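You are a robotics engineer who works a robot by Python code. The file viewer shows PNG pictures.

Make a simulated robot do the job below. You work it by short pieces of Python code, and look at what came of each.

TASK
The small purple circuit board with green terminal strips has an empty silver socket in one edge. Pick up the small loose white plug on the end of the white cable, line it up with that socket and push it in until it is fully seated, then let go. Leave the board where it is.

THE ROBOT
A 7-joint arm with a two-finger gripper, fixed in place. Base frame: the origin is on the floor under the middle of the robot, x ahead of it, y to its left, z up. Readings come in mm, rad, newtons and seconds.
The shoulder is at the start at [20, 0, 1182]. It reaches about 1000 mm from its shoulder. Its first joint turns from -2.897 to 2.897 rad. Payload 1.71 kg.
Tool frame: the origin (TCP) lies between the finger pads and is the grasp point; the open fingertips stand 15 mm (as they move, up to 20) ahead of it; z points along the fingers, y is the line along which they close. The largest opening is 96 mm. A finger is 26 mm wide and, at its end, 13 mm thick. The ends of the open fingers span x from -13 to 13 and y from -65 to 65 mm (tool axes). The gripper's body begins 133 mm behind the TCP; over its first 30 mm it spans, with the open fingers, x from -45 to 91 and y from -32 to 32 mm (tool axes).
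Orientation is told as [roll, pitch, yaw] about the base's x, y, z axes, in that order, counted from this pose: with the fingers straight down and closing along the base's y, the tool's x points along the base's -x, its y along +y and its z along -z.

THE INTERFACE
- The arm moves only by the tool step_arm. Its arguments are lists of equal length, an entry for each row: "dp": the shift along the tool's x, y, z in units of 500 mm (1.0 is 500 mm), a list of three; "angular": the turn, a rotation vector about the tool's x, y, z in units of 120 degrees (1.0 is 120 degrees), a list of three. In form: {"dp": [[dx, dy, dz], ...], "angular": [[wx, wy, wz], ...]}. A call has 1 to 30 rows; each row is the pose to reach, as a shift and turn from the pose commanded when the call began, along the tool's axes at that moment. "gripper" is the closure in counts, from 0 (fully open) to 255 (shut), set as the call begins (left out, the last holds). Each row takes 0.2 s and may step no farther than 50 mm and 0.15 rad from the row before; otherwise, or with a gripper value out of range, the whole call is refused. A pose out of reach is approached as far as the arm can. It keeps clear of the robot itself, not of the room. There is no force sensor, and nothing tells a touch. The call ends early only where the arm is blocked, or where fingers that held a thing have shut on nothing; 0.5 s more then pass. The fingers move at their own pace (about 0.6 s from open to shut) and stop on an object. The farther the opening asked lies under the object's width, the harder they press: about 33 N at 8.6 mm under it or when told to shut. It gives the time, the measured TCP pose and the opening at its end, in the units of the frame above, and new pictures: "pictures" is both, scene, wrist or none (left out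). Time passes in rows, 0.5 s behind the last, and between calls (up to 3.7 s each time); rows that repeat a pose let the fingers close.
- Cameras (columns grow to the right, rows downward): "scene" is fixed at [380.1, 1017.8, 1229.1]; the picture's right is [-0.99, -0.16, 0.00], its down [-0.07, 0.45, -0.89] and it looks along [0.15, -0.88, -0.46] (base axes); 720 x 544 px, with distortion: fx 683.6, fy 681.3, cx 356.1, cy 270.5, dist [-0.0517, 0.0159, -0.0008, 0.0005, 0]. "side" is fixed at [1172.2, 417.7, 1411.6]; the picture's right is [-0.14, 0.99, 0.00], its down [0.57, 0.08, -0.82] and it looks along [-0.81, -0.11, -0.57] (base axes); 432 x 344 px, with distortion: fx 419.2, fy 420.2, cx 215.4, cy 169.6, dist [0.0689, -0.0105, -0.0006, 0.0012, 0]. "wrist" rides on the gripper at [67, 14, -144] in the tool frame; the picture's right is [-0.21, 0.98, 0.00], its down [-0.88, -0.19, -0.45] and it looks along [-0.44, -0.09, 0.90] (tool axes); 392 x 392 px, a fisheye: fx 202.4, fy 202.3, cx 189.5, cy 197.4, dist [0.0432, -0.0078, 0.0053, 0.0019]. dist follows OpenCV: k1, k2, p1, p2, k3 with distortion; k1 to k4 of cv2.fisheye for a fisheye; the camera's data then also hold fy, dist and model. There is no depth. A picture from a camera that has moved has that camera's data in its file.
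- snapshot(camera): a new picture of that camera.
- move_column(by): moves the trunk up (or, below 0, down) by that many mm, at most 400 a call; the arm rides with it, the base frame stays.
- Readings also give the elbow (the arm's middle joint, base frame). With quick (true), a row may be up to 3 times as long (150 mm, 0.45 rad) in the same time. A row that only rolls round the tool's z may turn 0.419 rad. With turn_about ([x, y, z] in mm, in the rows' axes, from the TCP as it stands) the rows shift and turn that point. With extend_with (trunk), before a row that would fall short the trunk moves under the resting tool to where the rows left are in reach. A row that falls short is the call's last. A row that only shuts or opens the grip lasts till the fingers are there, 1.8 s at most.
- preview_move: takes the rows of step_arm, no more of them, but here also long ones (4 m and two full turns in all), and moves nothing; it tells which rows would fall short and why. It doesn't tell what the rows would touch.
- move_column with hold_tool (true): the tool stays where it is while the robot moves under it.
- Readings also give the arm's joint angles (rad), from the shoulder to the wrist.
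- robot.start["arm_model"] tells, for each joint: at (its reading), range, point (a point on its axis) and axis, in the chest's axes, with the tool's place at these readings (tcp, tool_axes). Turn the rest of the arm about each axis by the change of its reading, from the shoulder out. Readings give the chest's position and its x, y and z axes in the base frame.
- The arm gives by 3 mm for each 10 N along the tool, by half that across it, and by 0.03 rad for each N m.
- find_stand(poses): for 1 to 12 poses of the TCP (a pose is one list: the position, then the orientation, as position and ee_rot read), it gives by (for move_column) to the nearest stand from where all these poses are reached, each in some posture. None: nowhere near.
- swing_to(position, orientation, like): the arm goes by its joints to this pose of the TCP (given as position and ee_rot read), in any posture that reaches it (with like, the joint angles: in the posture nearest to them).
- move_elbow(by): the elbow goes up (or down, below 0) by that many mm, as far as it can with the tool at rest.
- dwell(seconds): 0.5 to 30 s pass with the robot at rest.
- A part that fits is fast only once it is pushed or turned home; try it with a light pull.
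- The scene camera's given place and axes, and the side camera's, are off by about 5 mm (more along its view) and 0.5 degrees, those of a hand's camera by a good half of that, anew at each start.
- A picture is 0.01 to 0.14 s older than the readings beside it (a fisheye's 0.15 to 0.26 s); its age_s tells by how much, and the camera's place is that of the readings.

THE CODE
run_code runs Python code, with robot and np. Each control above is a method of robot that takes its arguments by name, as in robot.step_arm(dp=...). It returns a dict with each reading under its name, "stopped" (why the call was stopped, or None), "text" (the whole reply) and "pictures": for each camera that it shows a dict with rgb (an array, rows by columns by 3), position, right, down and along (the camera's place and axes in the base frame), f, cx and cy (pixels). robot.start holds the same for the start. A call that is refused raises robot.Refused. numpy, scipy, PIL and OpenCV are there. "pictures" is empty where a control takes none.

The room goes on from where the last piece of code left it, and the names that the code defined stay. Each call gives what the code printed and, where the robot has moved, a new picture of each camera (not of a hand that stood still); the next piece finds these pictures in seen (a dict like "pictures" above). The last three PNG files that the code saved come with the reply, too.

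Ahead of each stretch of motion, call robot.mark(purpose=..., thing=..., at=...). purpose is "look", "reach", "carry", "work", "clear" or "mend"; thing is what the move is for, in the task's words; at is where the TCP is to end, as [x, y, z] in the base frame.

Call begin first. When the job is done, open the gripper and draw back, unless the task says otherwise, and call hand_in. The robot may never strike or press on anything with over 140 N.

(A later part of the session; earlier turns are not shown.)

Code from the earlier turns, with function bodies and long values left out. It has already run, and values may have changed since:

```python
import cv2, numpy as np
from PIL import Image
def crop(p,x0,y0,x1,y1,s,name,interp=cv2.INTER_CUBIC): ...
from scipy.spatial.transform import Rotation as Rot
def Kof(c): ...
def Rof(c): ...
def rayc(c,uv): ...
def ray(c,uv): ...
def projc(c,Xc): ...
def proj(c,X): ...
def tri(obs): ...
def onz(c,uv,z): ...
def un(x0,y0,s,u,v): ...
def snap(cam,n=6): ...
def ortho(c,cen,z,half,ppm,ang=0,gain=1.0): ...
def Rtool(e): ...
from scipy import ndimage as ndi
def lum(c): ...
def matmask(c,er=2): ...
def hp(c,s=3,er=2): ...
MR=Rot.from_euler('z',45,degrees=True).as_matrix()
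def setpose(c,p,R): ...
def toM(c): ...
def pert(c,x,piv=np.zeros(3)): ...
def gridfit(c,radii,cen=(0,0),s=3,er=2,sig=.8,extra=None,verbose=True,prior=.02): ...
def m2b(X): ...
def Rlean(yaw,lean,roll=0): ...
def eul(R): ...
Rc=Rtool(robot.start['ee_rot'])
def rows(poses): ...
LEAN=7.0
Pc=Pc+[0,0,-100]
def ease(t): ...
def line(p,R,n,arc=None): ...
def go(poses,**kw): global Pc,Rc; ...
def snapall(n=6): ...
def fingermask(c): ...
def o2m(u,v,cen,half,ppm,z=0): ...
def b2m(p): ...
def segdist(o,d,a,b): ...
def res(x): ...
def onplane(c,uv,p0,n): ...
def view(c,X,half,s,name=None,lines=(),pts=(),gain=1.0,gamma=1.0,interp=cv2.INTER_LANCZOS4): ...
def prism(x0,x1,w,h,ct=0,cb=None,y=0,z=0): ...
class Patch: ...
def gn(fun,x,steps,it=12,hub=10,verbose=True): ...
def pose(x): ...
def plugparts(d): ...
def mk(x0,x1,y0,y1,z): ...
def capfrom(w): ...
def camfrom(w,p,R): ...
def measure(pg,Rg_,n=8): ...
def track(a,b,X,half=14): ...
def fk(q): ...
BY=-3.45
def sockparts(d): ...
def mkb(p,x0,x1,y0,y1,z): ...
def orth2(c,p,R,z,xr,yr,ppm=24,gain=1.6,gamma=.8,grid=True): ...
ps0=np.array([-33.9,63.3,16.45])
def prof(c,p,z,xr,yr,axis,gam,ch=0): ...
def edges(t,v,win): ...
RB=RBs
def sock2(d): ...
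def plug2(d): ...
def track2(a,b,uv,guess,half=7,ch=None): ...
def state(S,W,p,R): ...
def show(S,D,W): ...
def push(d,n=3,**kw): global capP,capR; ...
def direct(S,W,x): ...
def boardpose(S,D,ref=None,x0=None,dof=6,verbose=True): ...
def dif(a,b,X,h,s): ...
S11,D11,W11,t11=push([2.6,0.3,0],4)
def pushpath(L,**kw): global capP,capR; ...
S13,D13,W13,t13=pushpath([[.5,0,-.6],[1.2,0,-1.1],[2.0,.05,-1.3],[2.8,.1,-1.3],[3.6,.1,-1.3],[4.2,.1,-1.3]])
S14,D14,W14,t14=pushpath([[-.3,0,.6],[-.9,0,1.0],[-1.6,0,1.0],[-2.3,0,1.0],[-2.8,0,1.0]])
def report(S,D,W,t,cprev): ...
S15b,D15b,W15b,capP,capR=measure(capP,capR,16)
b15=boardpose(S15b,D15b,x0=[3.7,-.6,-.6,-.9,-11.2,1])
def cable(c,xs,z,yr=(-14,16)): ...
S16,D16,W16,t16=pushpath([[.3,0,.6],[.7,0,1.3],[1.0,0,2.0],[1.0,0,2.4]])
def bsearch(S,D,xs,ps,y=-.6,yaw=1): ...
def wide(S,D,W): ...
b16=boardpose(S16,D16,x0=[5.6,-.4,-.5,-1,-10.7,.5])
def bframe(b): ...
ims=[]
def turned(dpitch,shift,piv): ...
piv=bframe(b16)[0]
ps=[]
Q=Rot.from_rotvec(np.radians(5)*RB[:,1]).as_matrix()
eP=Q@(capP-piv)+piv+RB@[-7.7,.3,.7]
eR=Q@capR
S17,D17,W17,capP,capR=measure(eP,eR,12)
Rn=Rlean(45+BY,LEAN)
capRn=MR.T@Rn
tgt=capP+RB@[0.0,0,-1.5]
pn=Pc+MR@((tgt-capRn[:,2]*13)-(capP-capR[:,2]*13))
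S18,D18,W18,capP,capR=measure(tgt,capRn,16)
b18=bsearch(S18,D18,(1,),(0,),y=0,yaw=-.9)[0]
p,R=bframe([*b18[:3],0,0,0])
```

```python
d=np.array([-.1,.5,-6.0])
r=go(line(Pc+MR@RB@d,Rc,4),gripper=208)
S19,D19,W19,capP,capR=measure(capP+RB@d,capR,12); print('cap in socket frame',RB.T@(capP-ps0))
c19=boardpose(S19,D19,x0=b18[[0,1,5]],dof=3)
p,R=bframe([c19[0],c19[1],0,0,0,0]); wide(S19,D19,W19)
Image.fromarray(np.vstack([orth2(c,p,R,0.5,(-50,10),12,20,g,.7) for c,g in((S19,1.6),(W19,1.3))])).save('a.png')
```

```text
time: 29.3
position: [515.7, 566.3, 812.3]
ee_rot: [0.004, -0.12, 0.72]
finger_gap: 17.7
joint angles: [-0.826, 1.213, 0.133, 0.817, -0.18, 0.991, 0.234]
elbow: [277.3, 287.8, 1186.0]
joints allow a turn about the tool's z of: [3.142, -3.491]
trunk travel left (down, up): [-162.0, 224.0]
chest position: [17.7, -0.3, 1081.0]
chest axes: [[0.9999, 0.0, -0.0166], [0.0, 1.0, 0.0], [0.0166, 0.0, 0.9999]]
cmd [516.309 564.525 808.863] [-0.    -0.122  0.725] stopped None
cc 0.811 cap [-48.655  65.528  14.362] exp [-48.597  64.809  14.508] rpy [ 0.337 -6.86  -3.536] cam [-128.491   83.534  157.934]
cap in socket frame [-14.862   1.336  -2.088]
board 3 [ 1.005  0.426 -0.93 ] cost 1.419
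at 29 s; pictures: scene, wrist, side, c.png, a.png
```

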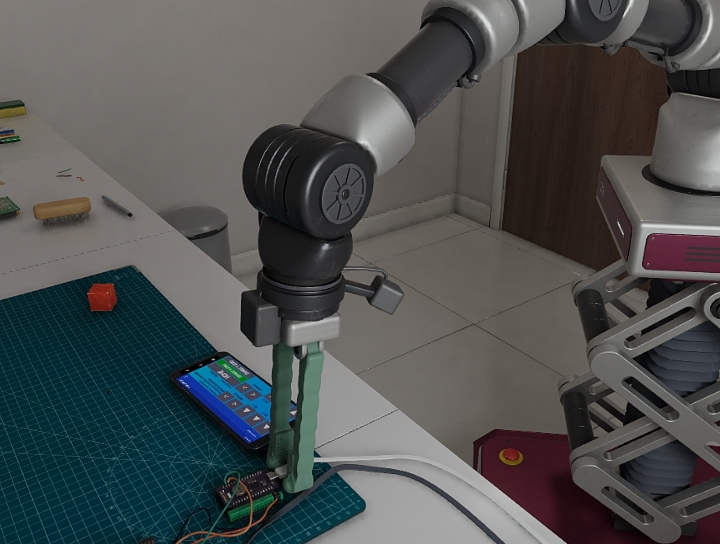

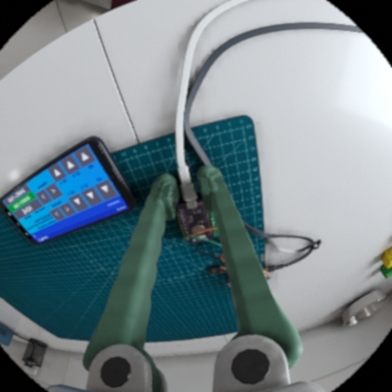

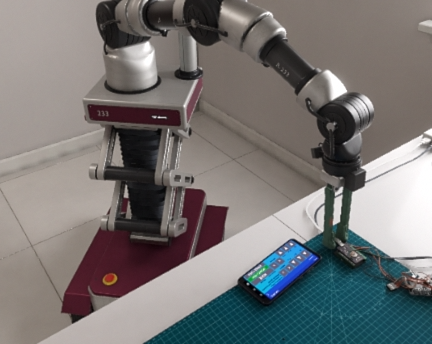

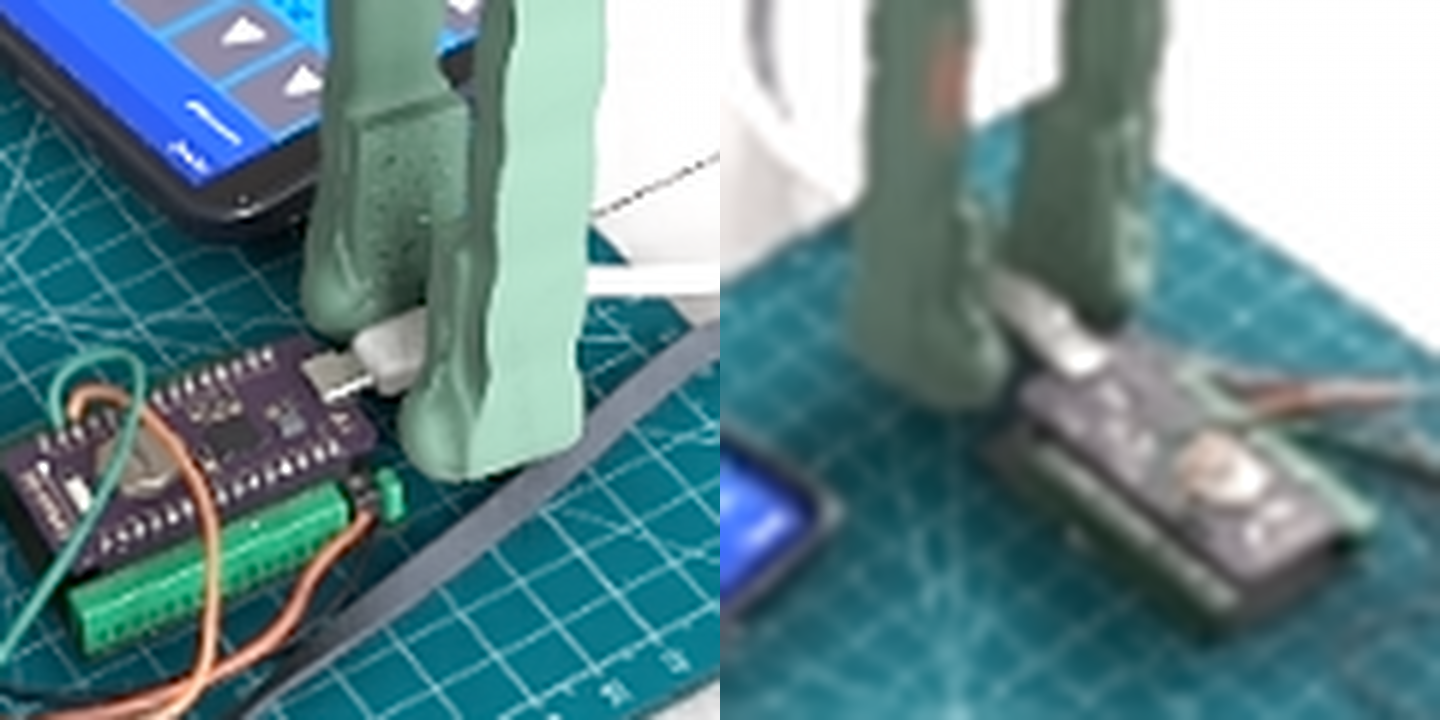

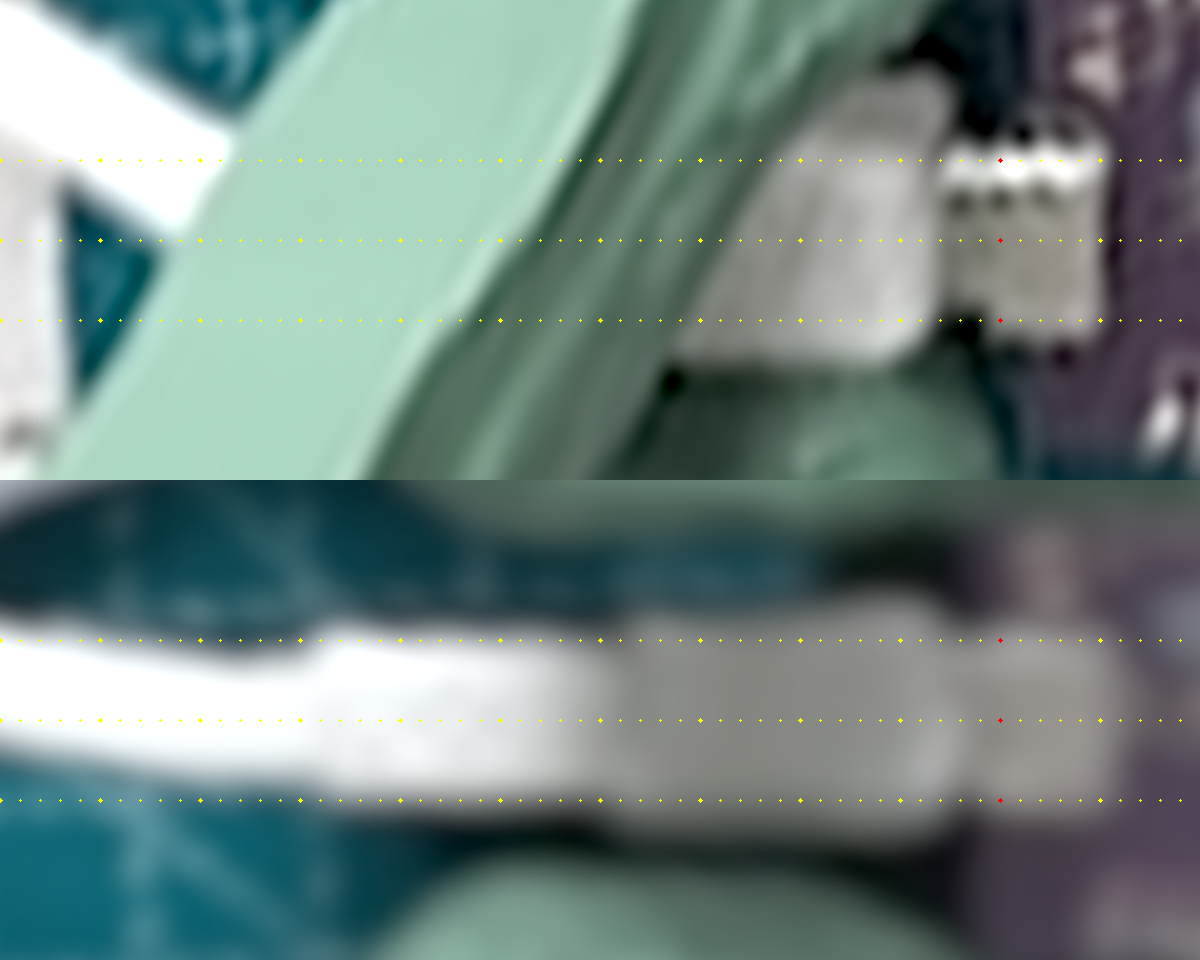

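```python
r=go([(Pc+MR@RB@[0,-.3,0],Rc)],gripper=255)
S20,D20,W20,capP,capR=measure(capP,capR,16); print('cap in socket frame',RB.T@(capP-ps0))
c20=boardpose(S20,D20,x0=c19,dof=3); b20=boardpose(S20,D20,x0=b18)
def long(S,W,c):
    p,R=bframe([c[0],c[1],0,0,0,0])
    Image.fromarray(np.vstack([orth2(k,p,R,0.5,(-50,10),12,20,g,.7) for k,g in((S,1.3),(W,1.3))])).save('a.png')
long(S20,W20,c20); wide(S20,D20,W20)
```

```text
time: 29.8
position: [517.1, 565.4, 811.7]
ee_rot: [0.001, -0.127, 0.72]
finger_gap: 11.3
joint angles: [-0.827, 1.21, 0.129, 0.826, -0.183, 0.979, 0.237]
elbow: [280.7, 292.6, 1190.4]
joints allow a turn about the tool's z of: [3.142, -3.491]
trunk travel left (down, up): [-162.0, 224.0]
chest position: [17.9, -0.2, 1081.0]
chest axes: [[0.9999, 0.0, -0.0167], [0.0, 1.0, -0.0001], [0.0167, 0.0001, 0.9999]]
cmd [516.508 564.301 808.863] [-0.    -0.122  0.725] stopped None
cc 0.817 cap [-48.698  65.125  13.824] exp [-48.655  65.528  14.362] rpy [ 0.098 -7.249 -3.509] cam [-129.469   83.784  156.788]
cap in socket frame [-14.881   0.931  -2.626]
board 3 [ 1.08   0.383 -0.818] cost 1.393
board 6 [ 1.129  0.539  0.149  0.226  0.041 -0.873] cost 1.383
at 30 s; pictures: scene, wrist, side, a.png, c.png
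```

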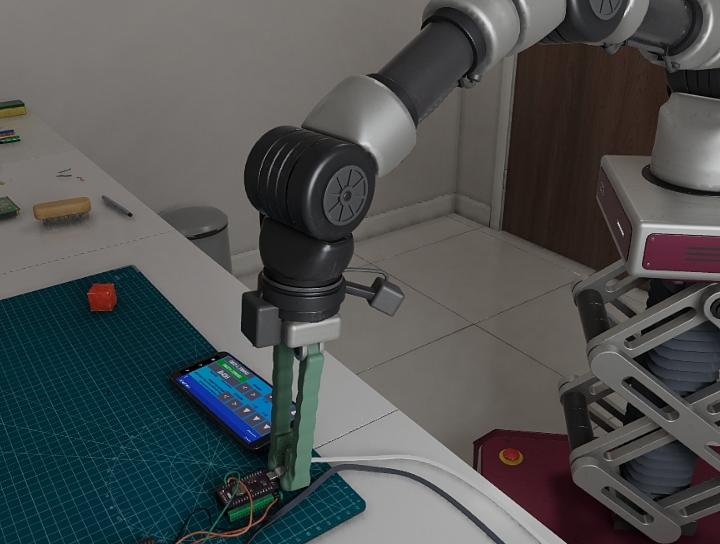

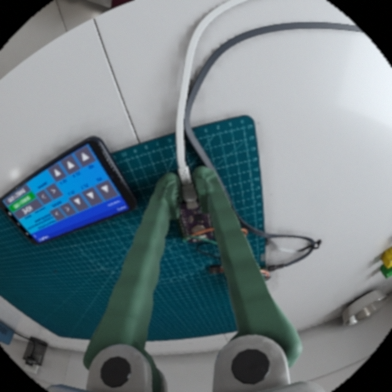

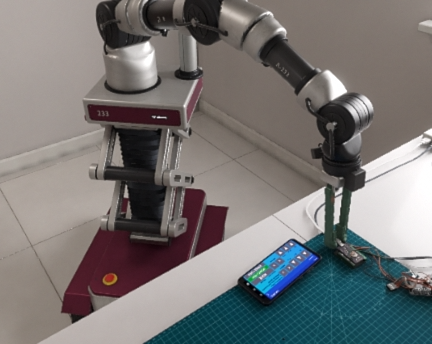

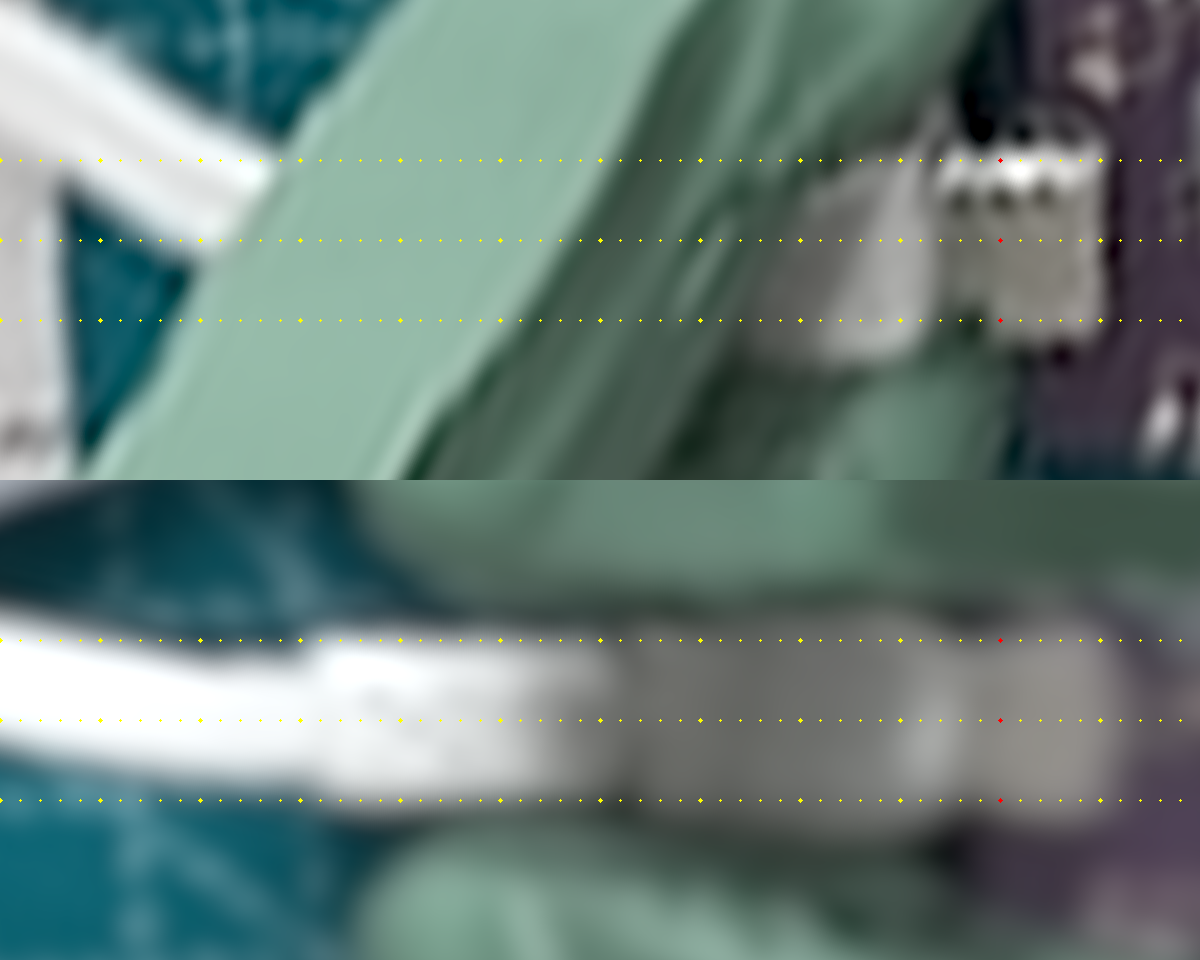

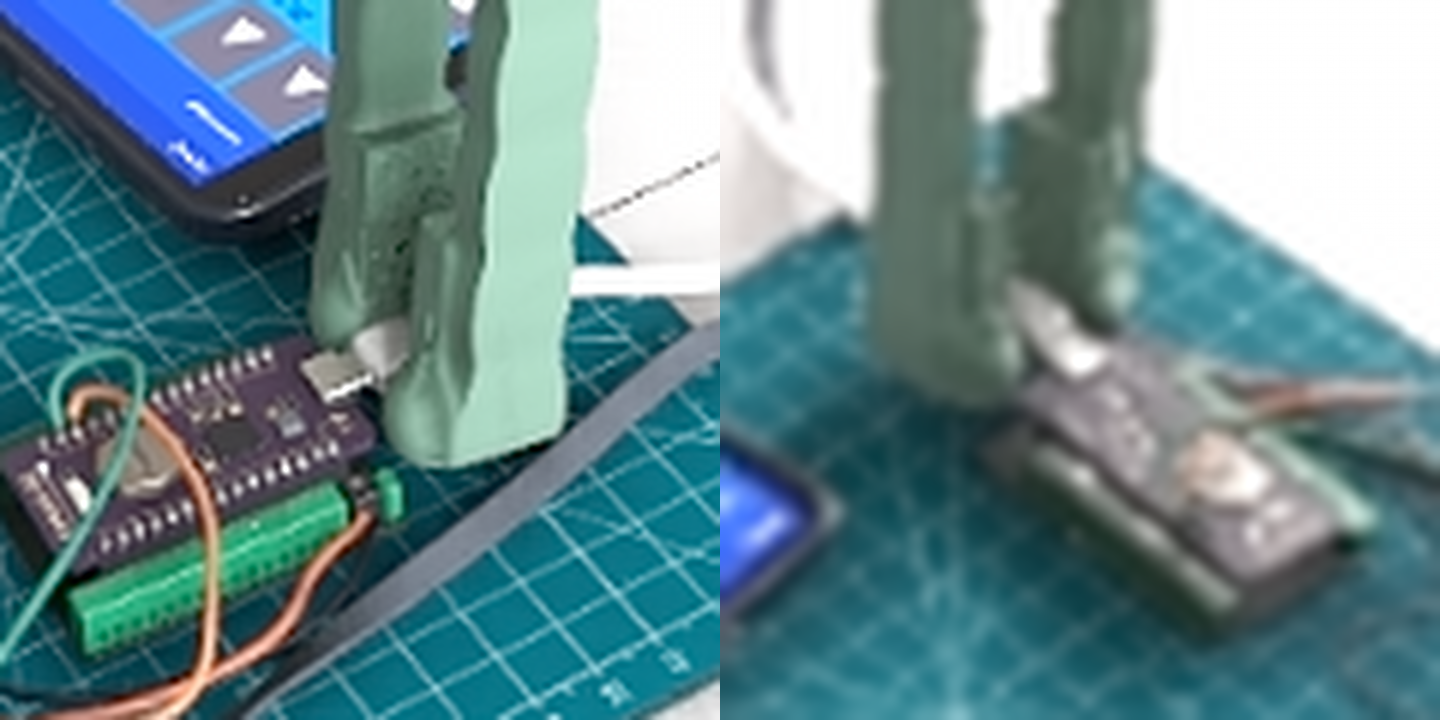

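```python
REF=dict(S=S20,W=W20,cap=capP.copy(),R=capR.copy())
tipM=ps0+RB@[c20[0]+2.95,c20[1],0.0]; tipT=capR.T@(tipM-capP)
def handpose(S,W,p,R):
    t=p+R@tipT;E=[]
    for loc in([-7,14,2],[-9,-12,-4],[6,19,0],[-8,14,-14]):
        X0=REF['cap']+REF['R']@loc;X1=p+R@loc;g=proj(S,X1)-proj(S,X0)
        E.append(track2(REF['S'],S,proj(S,X0),g,7,0)-g)
    e=np.median(E,0); X,rr=tri([(S,proj(S,t)+e),(W,proj(W,t))]); print('E',np.ravel(E),'res',rr[0]); return RB.T@(X-ps0)
BREF=np.array([c20[0],c20[1],0,0,0,c20[2]]); blast=np.zeros(6); HIST=[]
def step(L,exp=None,**kw):
    # rows: (dx,dy,dz,dpitch) of the plug tip in socket axes
    global capP,capR,blast
    piv=capP+capR@tipT-RB[:,0]*1.5
    r=go([turned(q[3] if len(q)>3 else 0,q[:3],piv) for q in L],**kw); q=L[-1]
    Q=Rot.from_rotvec(np.radians(q[3] if len(q)>3 else 0)*RB[:,1]).as_matrix()
    S,D,W,capP,capR=measure(Q@(capP-piv)+piv+RB@(np.array(q[:3])*[.7,.7,.4]),Q@capR,14)
    t=handpose(S,W,capP,capR)
    b=boardpose(S,D,ref=(S20,D20),x0=blast,verbose=False); c=boardpose(S,D,ref=(S20,D20),x0=b[[0,1,5]],dof=3,verbose=False); blast=b
    B=b+BREF; C=c+BREF[[0,1,5]]
    print('tip',t,'board6',B,'board3',C,'\nDEPTH %.2f  y_rel %.2f  z %.2f'%(t[0]-B[0],t[1]-C[1],t[2]),'grip',track2(W20,W,(184,169),[0,0],5,0),'chest',r['chest position'])
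    HIST.append(dict(S=S,D=D,W=W,t=t,B=B,C=C))
    ims=[]
    for s,w,cc in((S20,W20,c20),(S,W,C)):
        p,R=bframe([cc[0],cc[1],0,0,0,0]); ims.append(np.vstack([orth2(k,p,R,0.5,(-16,9),9,26,g,.7) for k,g in((s,1.7),(w,1.5))]))
    Image.fromarray(np.hstack(ims)).save('b.png'); wide(S,D,W)
    return S,D,W
robot.mark(purpose='work',thing='white plug into the silver socket',at=[float(x) for x in Pc+MR@RB@[2.5,0,.5]])
S21,D21,W21=step([(0.3*s,0,0,1.6*s) for s in(.15,.5,.85,1)])
long(S21,W21,HIST[-1]['C'])
```

```text
time: 30.8
position: [516.1, 567.1, 811.0]
ee_rot: [-0.002, -0.093, 0.725]
finger_gap: 11.3
joint angles: [-0.829, 1.244, 0.136, 0.742, -0.178, 1.061, 0.222]
elbow: [281.8, 294.5, 1173.1]
joints allow a turn about the tool's z of: [2.967, -3.316]
trunk travel left (down, up): [-162.0, 224.0]
chest position: [17.7, -0.2, 1081.0]
chest axes: [[0.9999, 0.0, -0.0166], [0.0, 1.0, -0.0001], [0.0166, 0.0001, 0.9999]]
cmd [516.953 564.695 809.391] [ 0.    -0.094  0.725] stopped None
cc 0.813 cap [-48.475  65.128  15.041] exp [-48.554  65.116  14.312] rpy [ 0.07  -5.695 -3.075] cam [-125.477   83.04   160.164]
E [0.382 0.389 0.622 0.303 0.51  0.45  0.461 0.46 ] res [-0.268 -0.169]
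tip [4.212 0.728 0.5  ] board6 [ 1.462  0.936  0.561 -0.049  0.836 -1.201] board3 [ 1.376  0.503 -0.621] 
DEPTH 2.75  y_rel 0.23  z 0.50 grip [0.243 0.429] chest [17.7, -0.2, 1081.0]
at 31 s; pictures: scene, wrist, side, b.png, c.png, a.png
```

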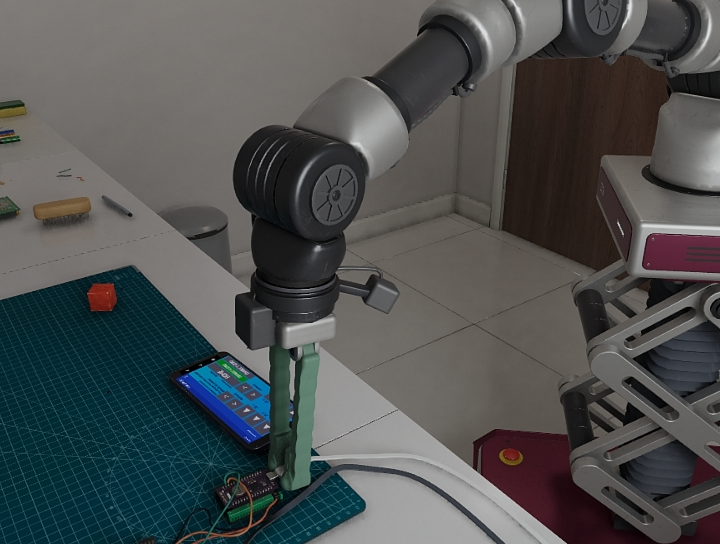

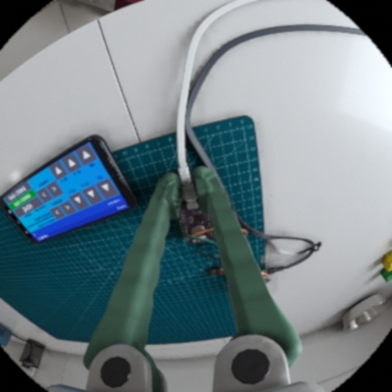

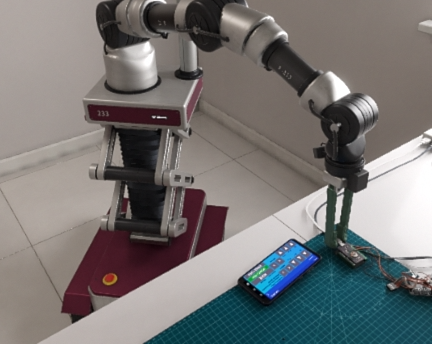

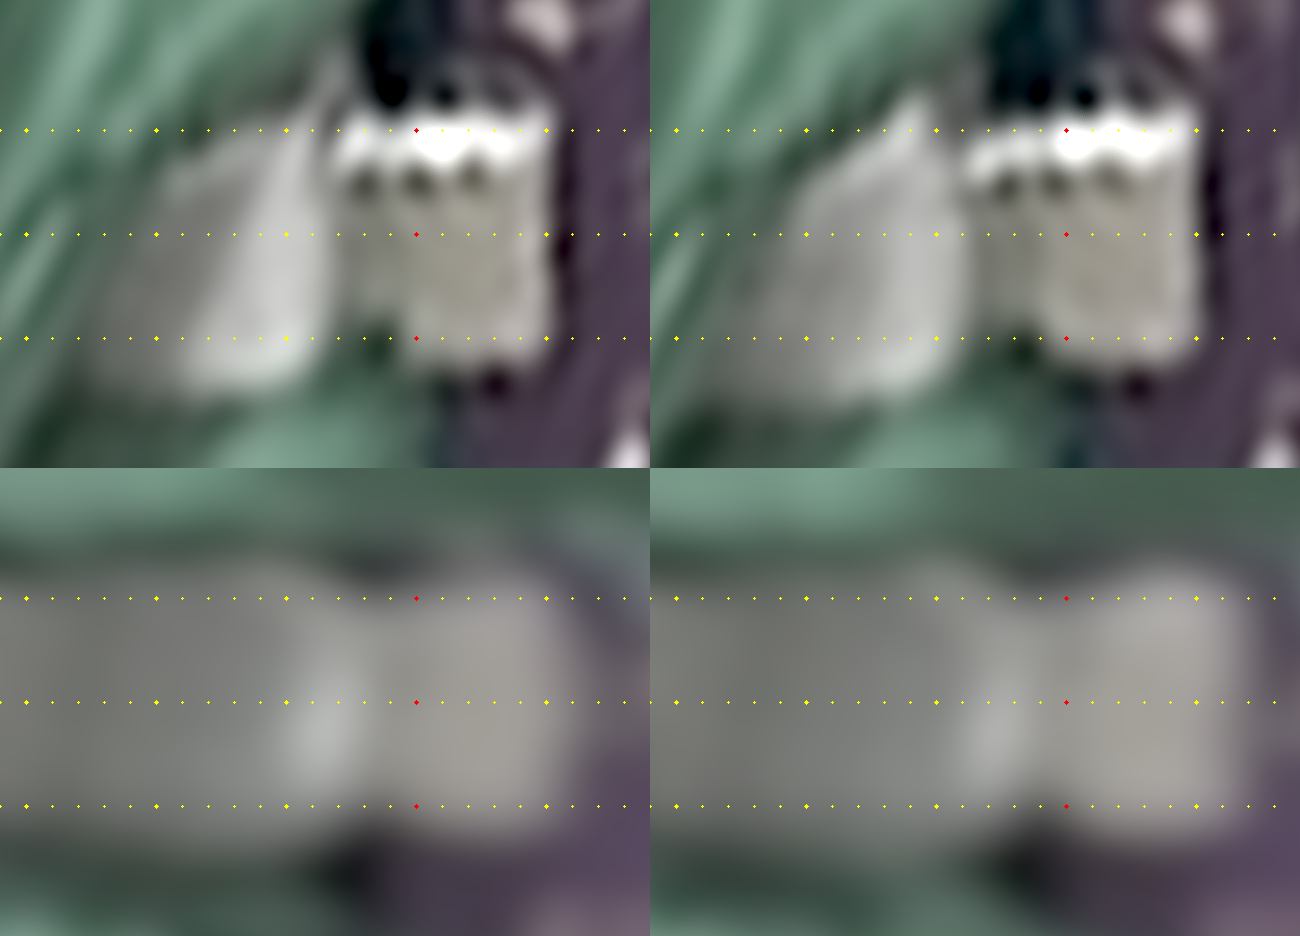

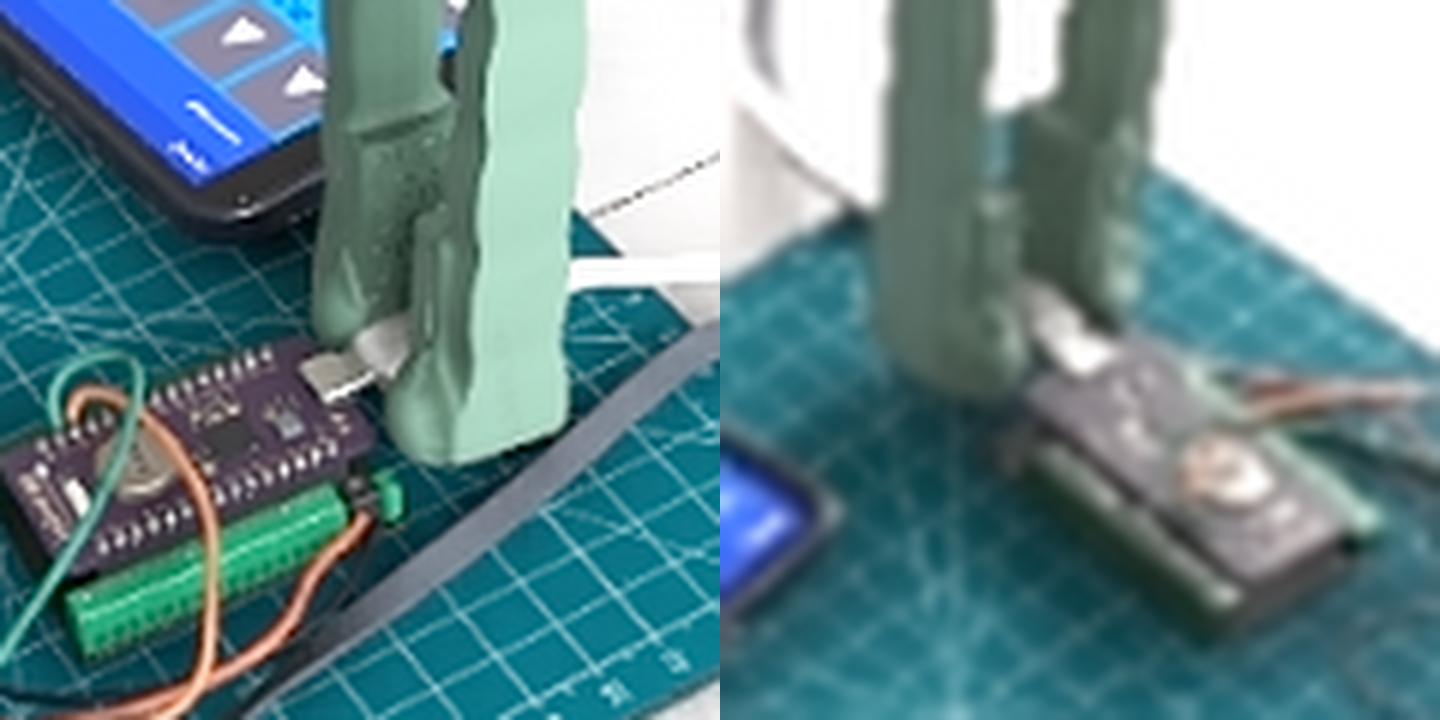

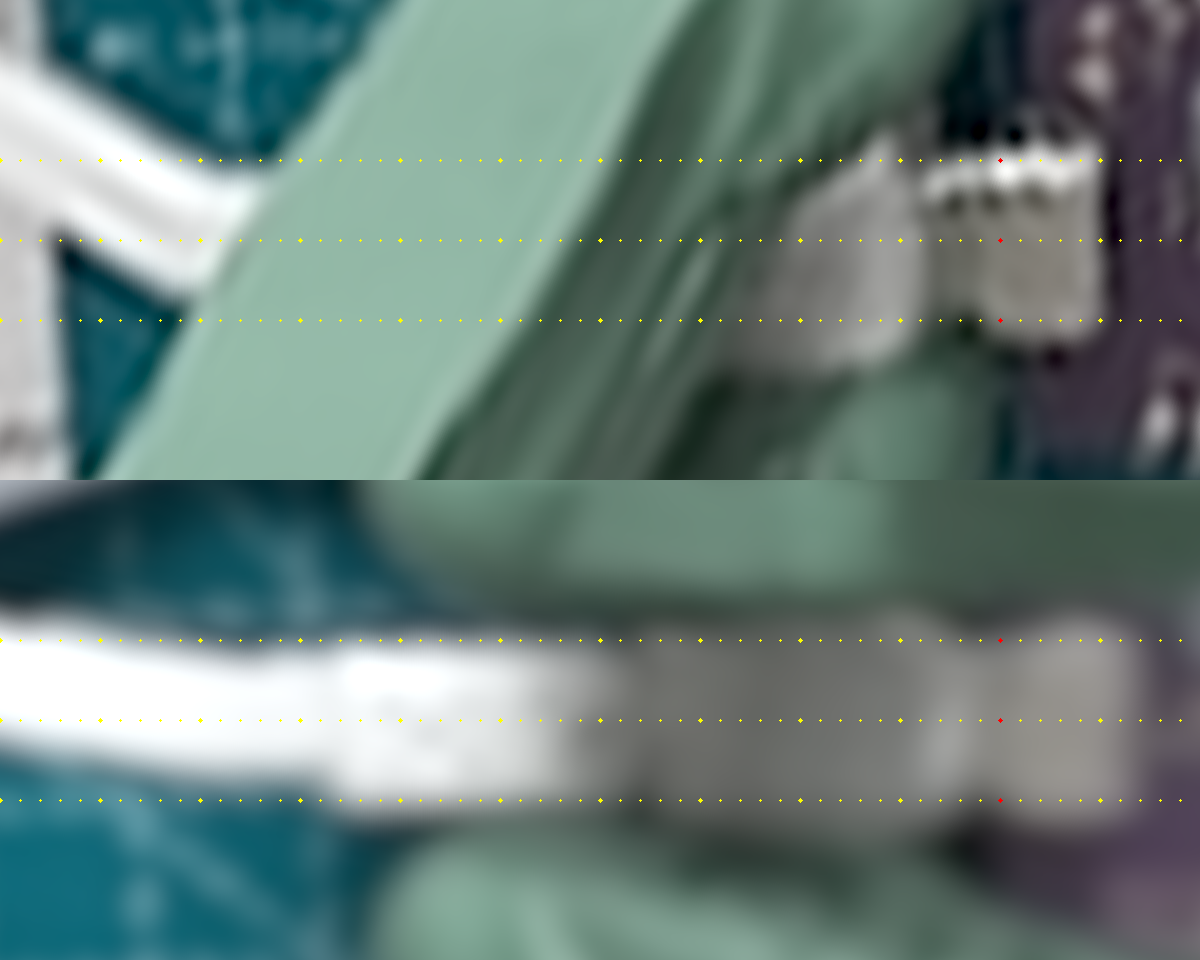

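```python
L=[(0.05,0,-.4),(0.1,0,-.8)]+[(0.1+.11*k,0,-.8) for k in range(1,18)]
S22,D22,W22=step(L)
long(S22,W22,HIST[-1]['C'])
```

```text
time: 34.7
position: [517.1, 566.4, 811.0]
ee_rot: [-0.002, -0.093, 0.725]
finger_gap: 11.3
joint angles: [-0.829, 1.255, 0.136, 0.723, -0.178, 1.07, 0.22]
elbow: [282.0, 293.1, 1171.5]
joints allow a turn about the tool's z of: [2.967, -3.316]
trunk travel left (down, up): [-162.0, 224.0]
chest position: [17.9, -0.2, 1081.0]
chest axes: [[0.9999, 0.0, -0.0167], [0.0, 1.0, -0.0001], [0.0167, 0.0001, 0.9999]]
cmd [518.427 566.002 808.591] [ 0.    -0.094  0.725] stopped None
cc 0.82 cap [-46.973  65.341  14.044] exp [-47.099  65.045  14.721] rpy [ 0.084 -5.35  -3.248] cam [-123.05    83.399  159.636]
E [-0.12   0.251  0.404 -0.078  0.209  0.253  0.188  0.129] res [-0.114 -0.071]
tip [ 5.78   0.865 -0.507] board6 [ 2.604  0.677 -0.145 -0.185  0.111 -0.407] board3 [ 2.679  0.825 -0.38 ] 
DEPTH 3.18  y_rel 0.04  z -0.51 grip [ 0.081 -0.163] chest [17.9, -0.2, 1081.0]
at 35 s; pictures: scene, wrist, side, b.png, c.png, a.png
```

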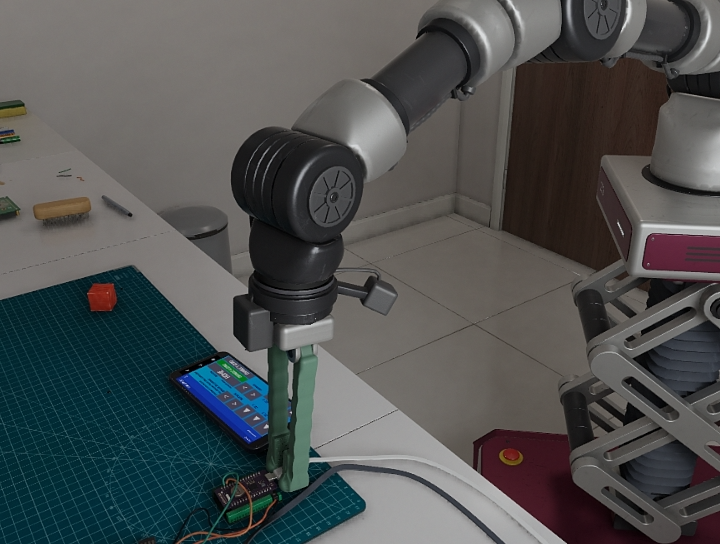

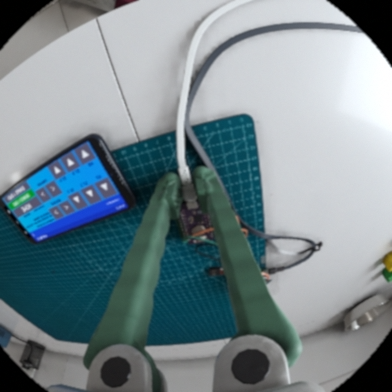

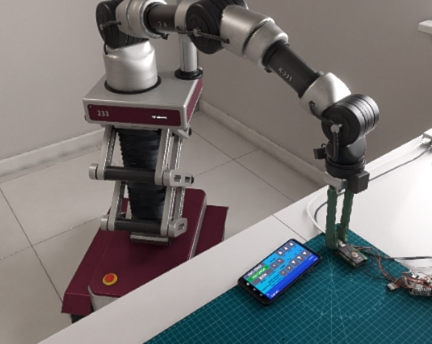

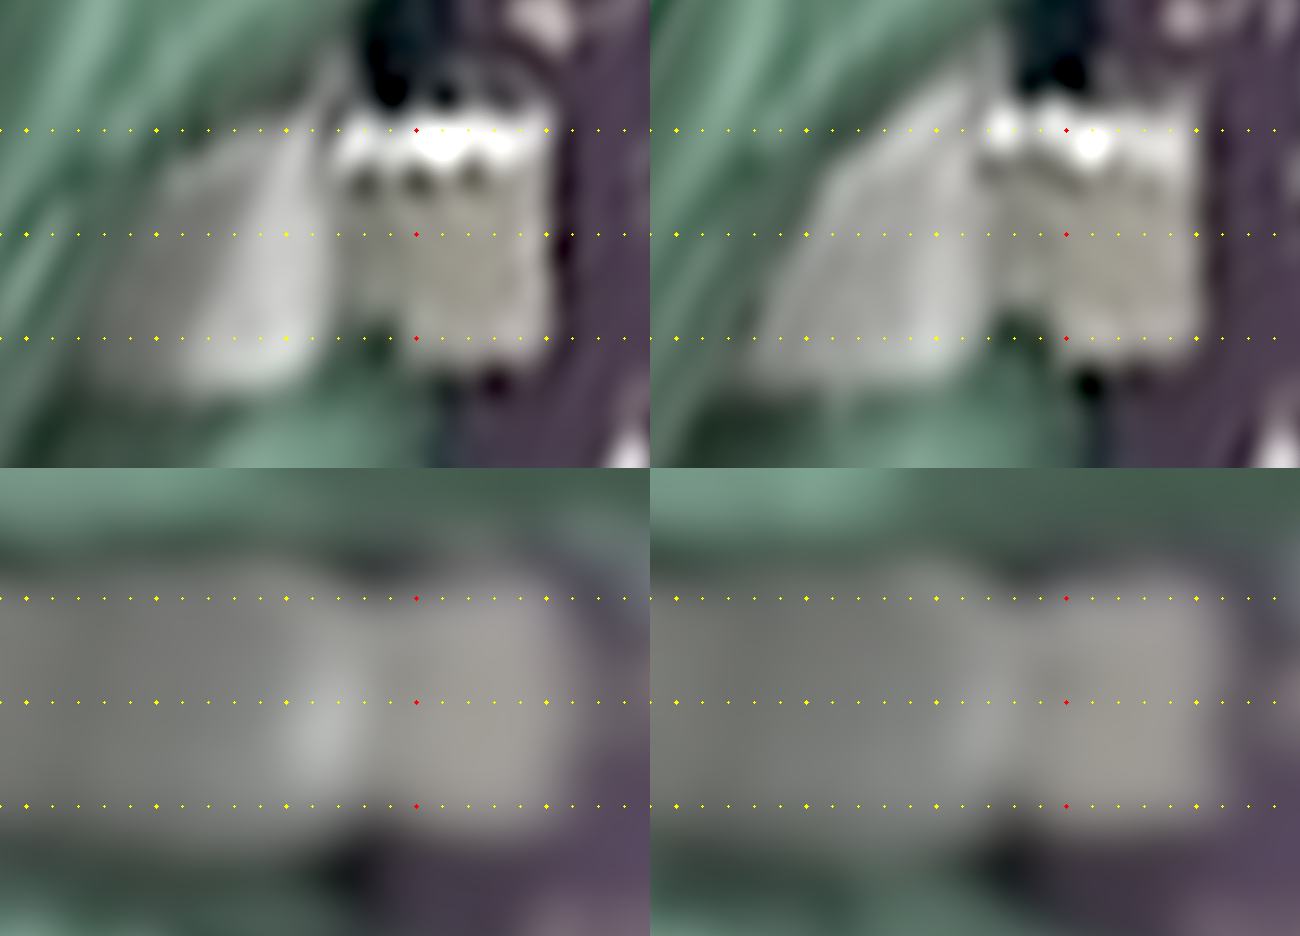

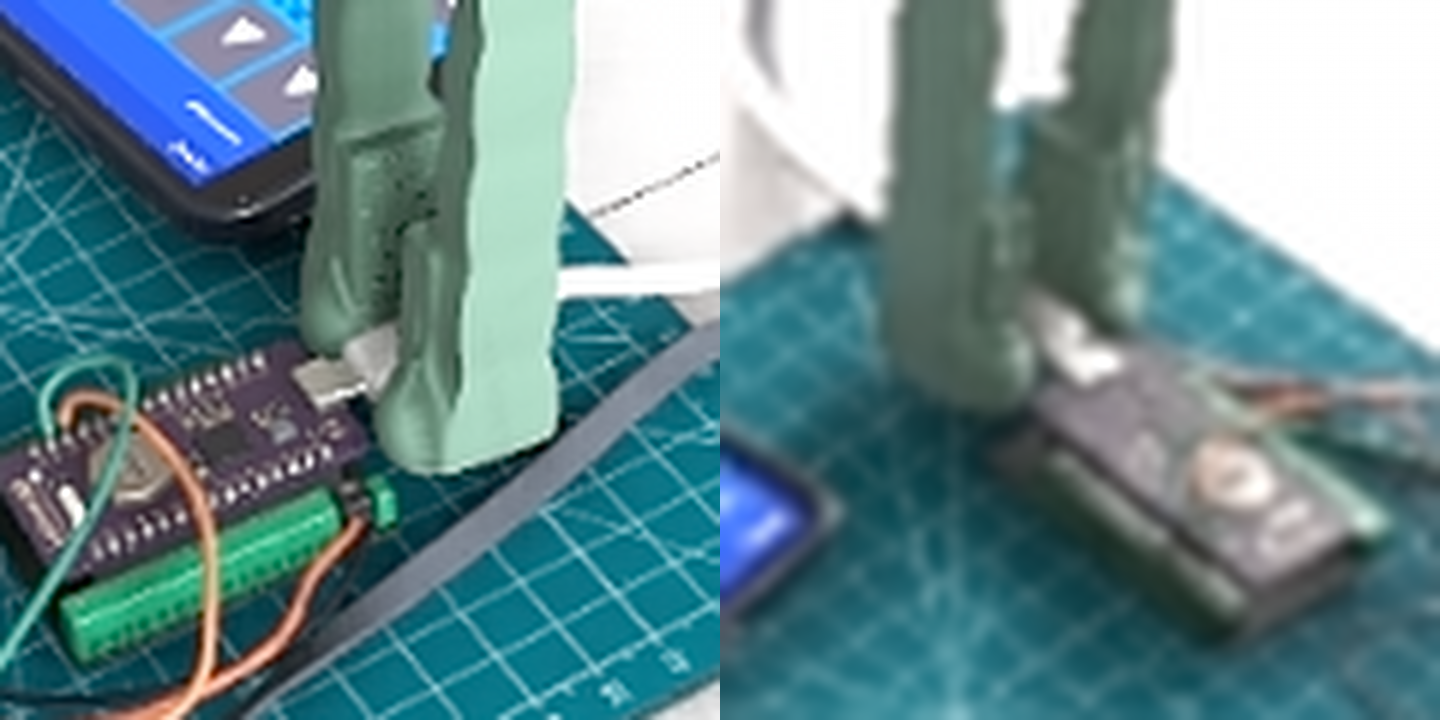

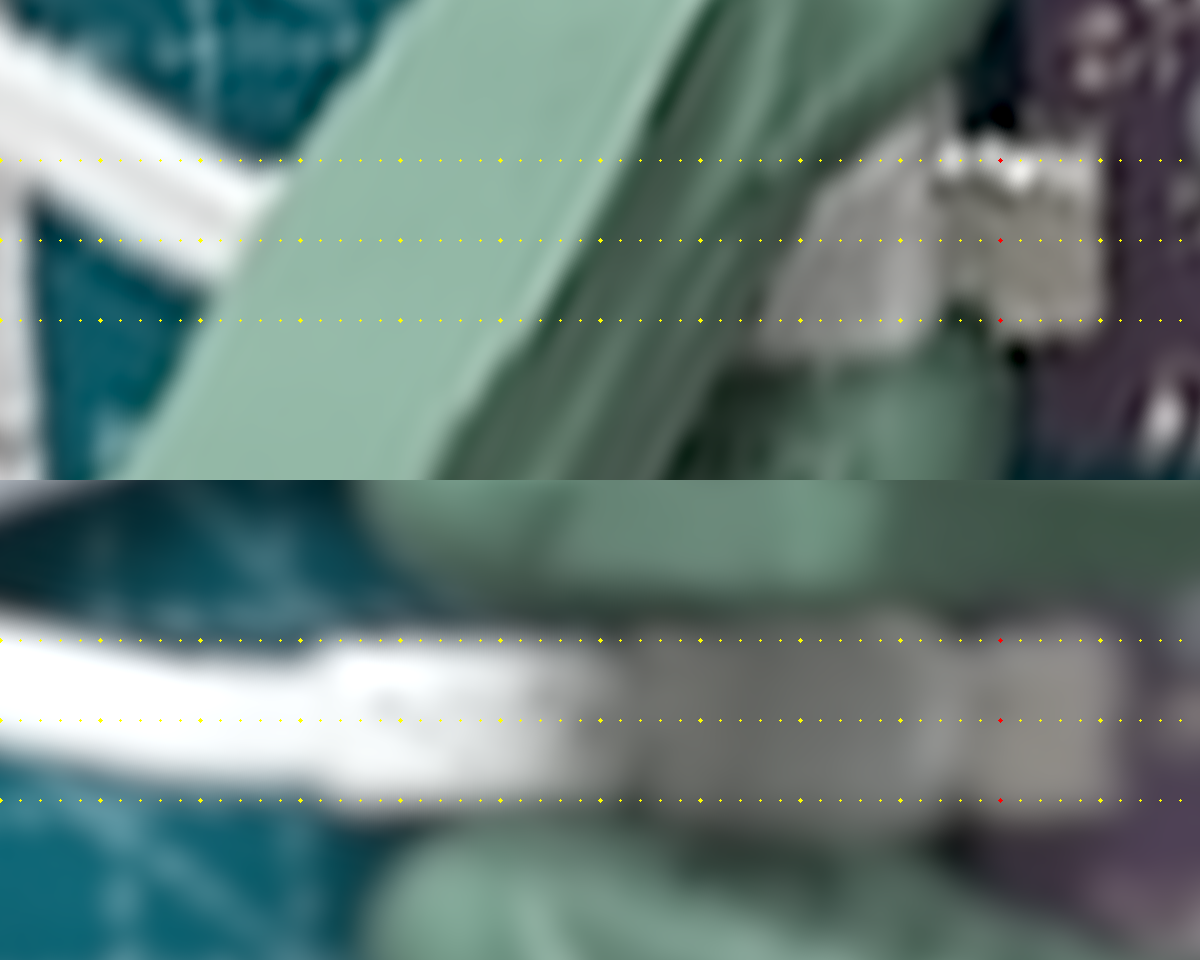

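```python
robot.mark(purpose='work',thing='white plug: draw clear and press home again',at=[float(x) for x in Pc+MR@RB@[-11,0,.2]])
P22,R22,cap22=Pc.copy(),Rc.copy(),capP.copy()
def step2(L,frac=(1,1,1),**kw):
    global capP,capR,blast
    r=go([(Pc+MR@RB@np.array(q,float),Rc) for q in L],**kw)
    S,D,W,capP,capR=measure(capP+RB@(np.array(L[-1])*frac),capR,14)
    t=handpose(S,W,capP,capR)
    b=boardpose(S,D,ref=(S20,D20),x0=blast,verbose=False); c=boardpose(S,D,ref=(S20,D20),x0=b[[0,1,5]],dof=3,verbose=False); blast=b
    B=b+BREF; C=c+BREF[[0,1,5]]
    print('tip',t,'board6',B,'board3',C,'\nDEPTH %.2f  y_rel %.2f  z %.2f'%(t[0]-B[0],t[1]-C[1],t[2]),'grip',track2(W20,W,(184,169),[0,0],5,0),'chest',r['chest position'])
    HIST.append(dict(S=S,D=D,W=W,t=t,B=B,C=C))
    ims=[]
    for s,w,cc in((S20,W20,c20),(S,W,C)):
        p,R=bframe([cc[0],cc[1],0,0,0,0]); ims.append(np.vstack([orth2(k,p,R,0.5,(-16,9),9,26,g,.7) for k,g in((s,1.7),(w,1.5))]))
    Image.fromarray(np.hstack(ims)).save('b.png'); wide(S,D,W)
    return S,D,W
S23,D23,W23=step2([(-11*ease(k/6),0,.2*min(1,k/2)) for k in range(1,7)],(.93,1,1))
```

```text
time: 36.2
position: [510.0, 560.2, 810.8]
ee_rot: [0.0, -0.092, 0.724]
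finger_gap: 11.3
joint angles: [-0.826, 1.208, 0.134, 0.826, -0.178, 1.014, 0.23]
elbow: [280.6, 287.4, 1188.6]
joints allow a turn about the tool's z of: [3.142, -3.491]
trunk travel left (down, up): [-162.0, 224.0]
chest position: [17.9, -0.1, 1081.0]
chest axes: [[0.9999, 0.0, -0.0167], [0.0, 1.0, -0.0002], [0.0167, 0.0002, 0.9999]]
cmd [510.195 558.706 808.791] [ 0.    -0.094  0.725] stopped None
cc 0.819 cap [-56.504  65.09   14.691] exp [-57.185  65.956  14.244] rpy [ 0.062 -5.421 -3.263] cam [-132.753   83.236  160.181]
E [1.057 0.274 1.262 0.236 1.06  0.351 1.351 0.172] res [-0.475 -0.299]
tip [-4.182  0.337  0.362] board6 [ 0.693  0.361 -0.226  0.049 -0.052 -0.39 ] board3 [ 0.768  0.53  -0.42 ] 
DEPTH -4.88  y_rel -0.19  z 0.36 grip [0.297 0.564] chest [17.9, -0.1, 1081.0]
at 36 s; pictures: scene, wrist, side, b.png, c.png
```

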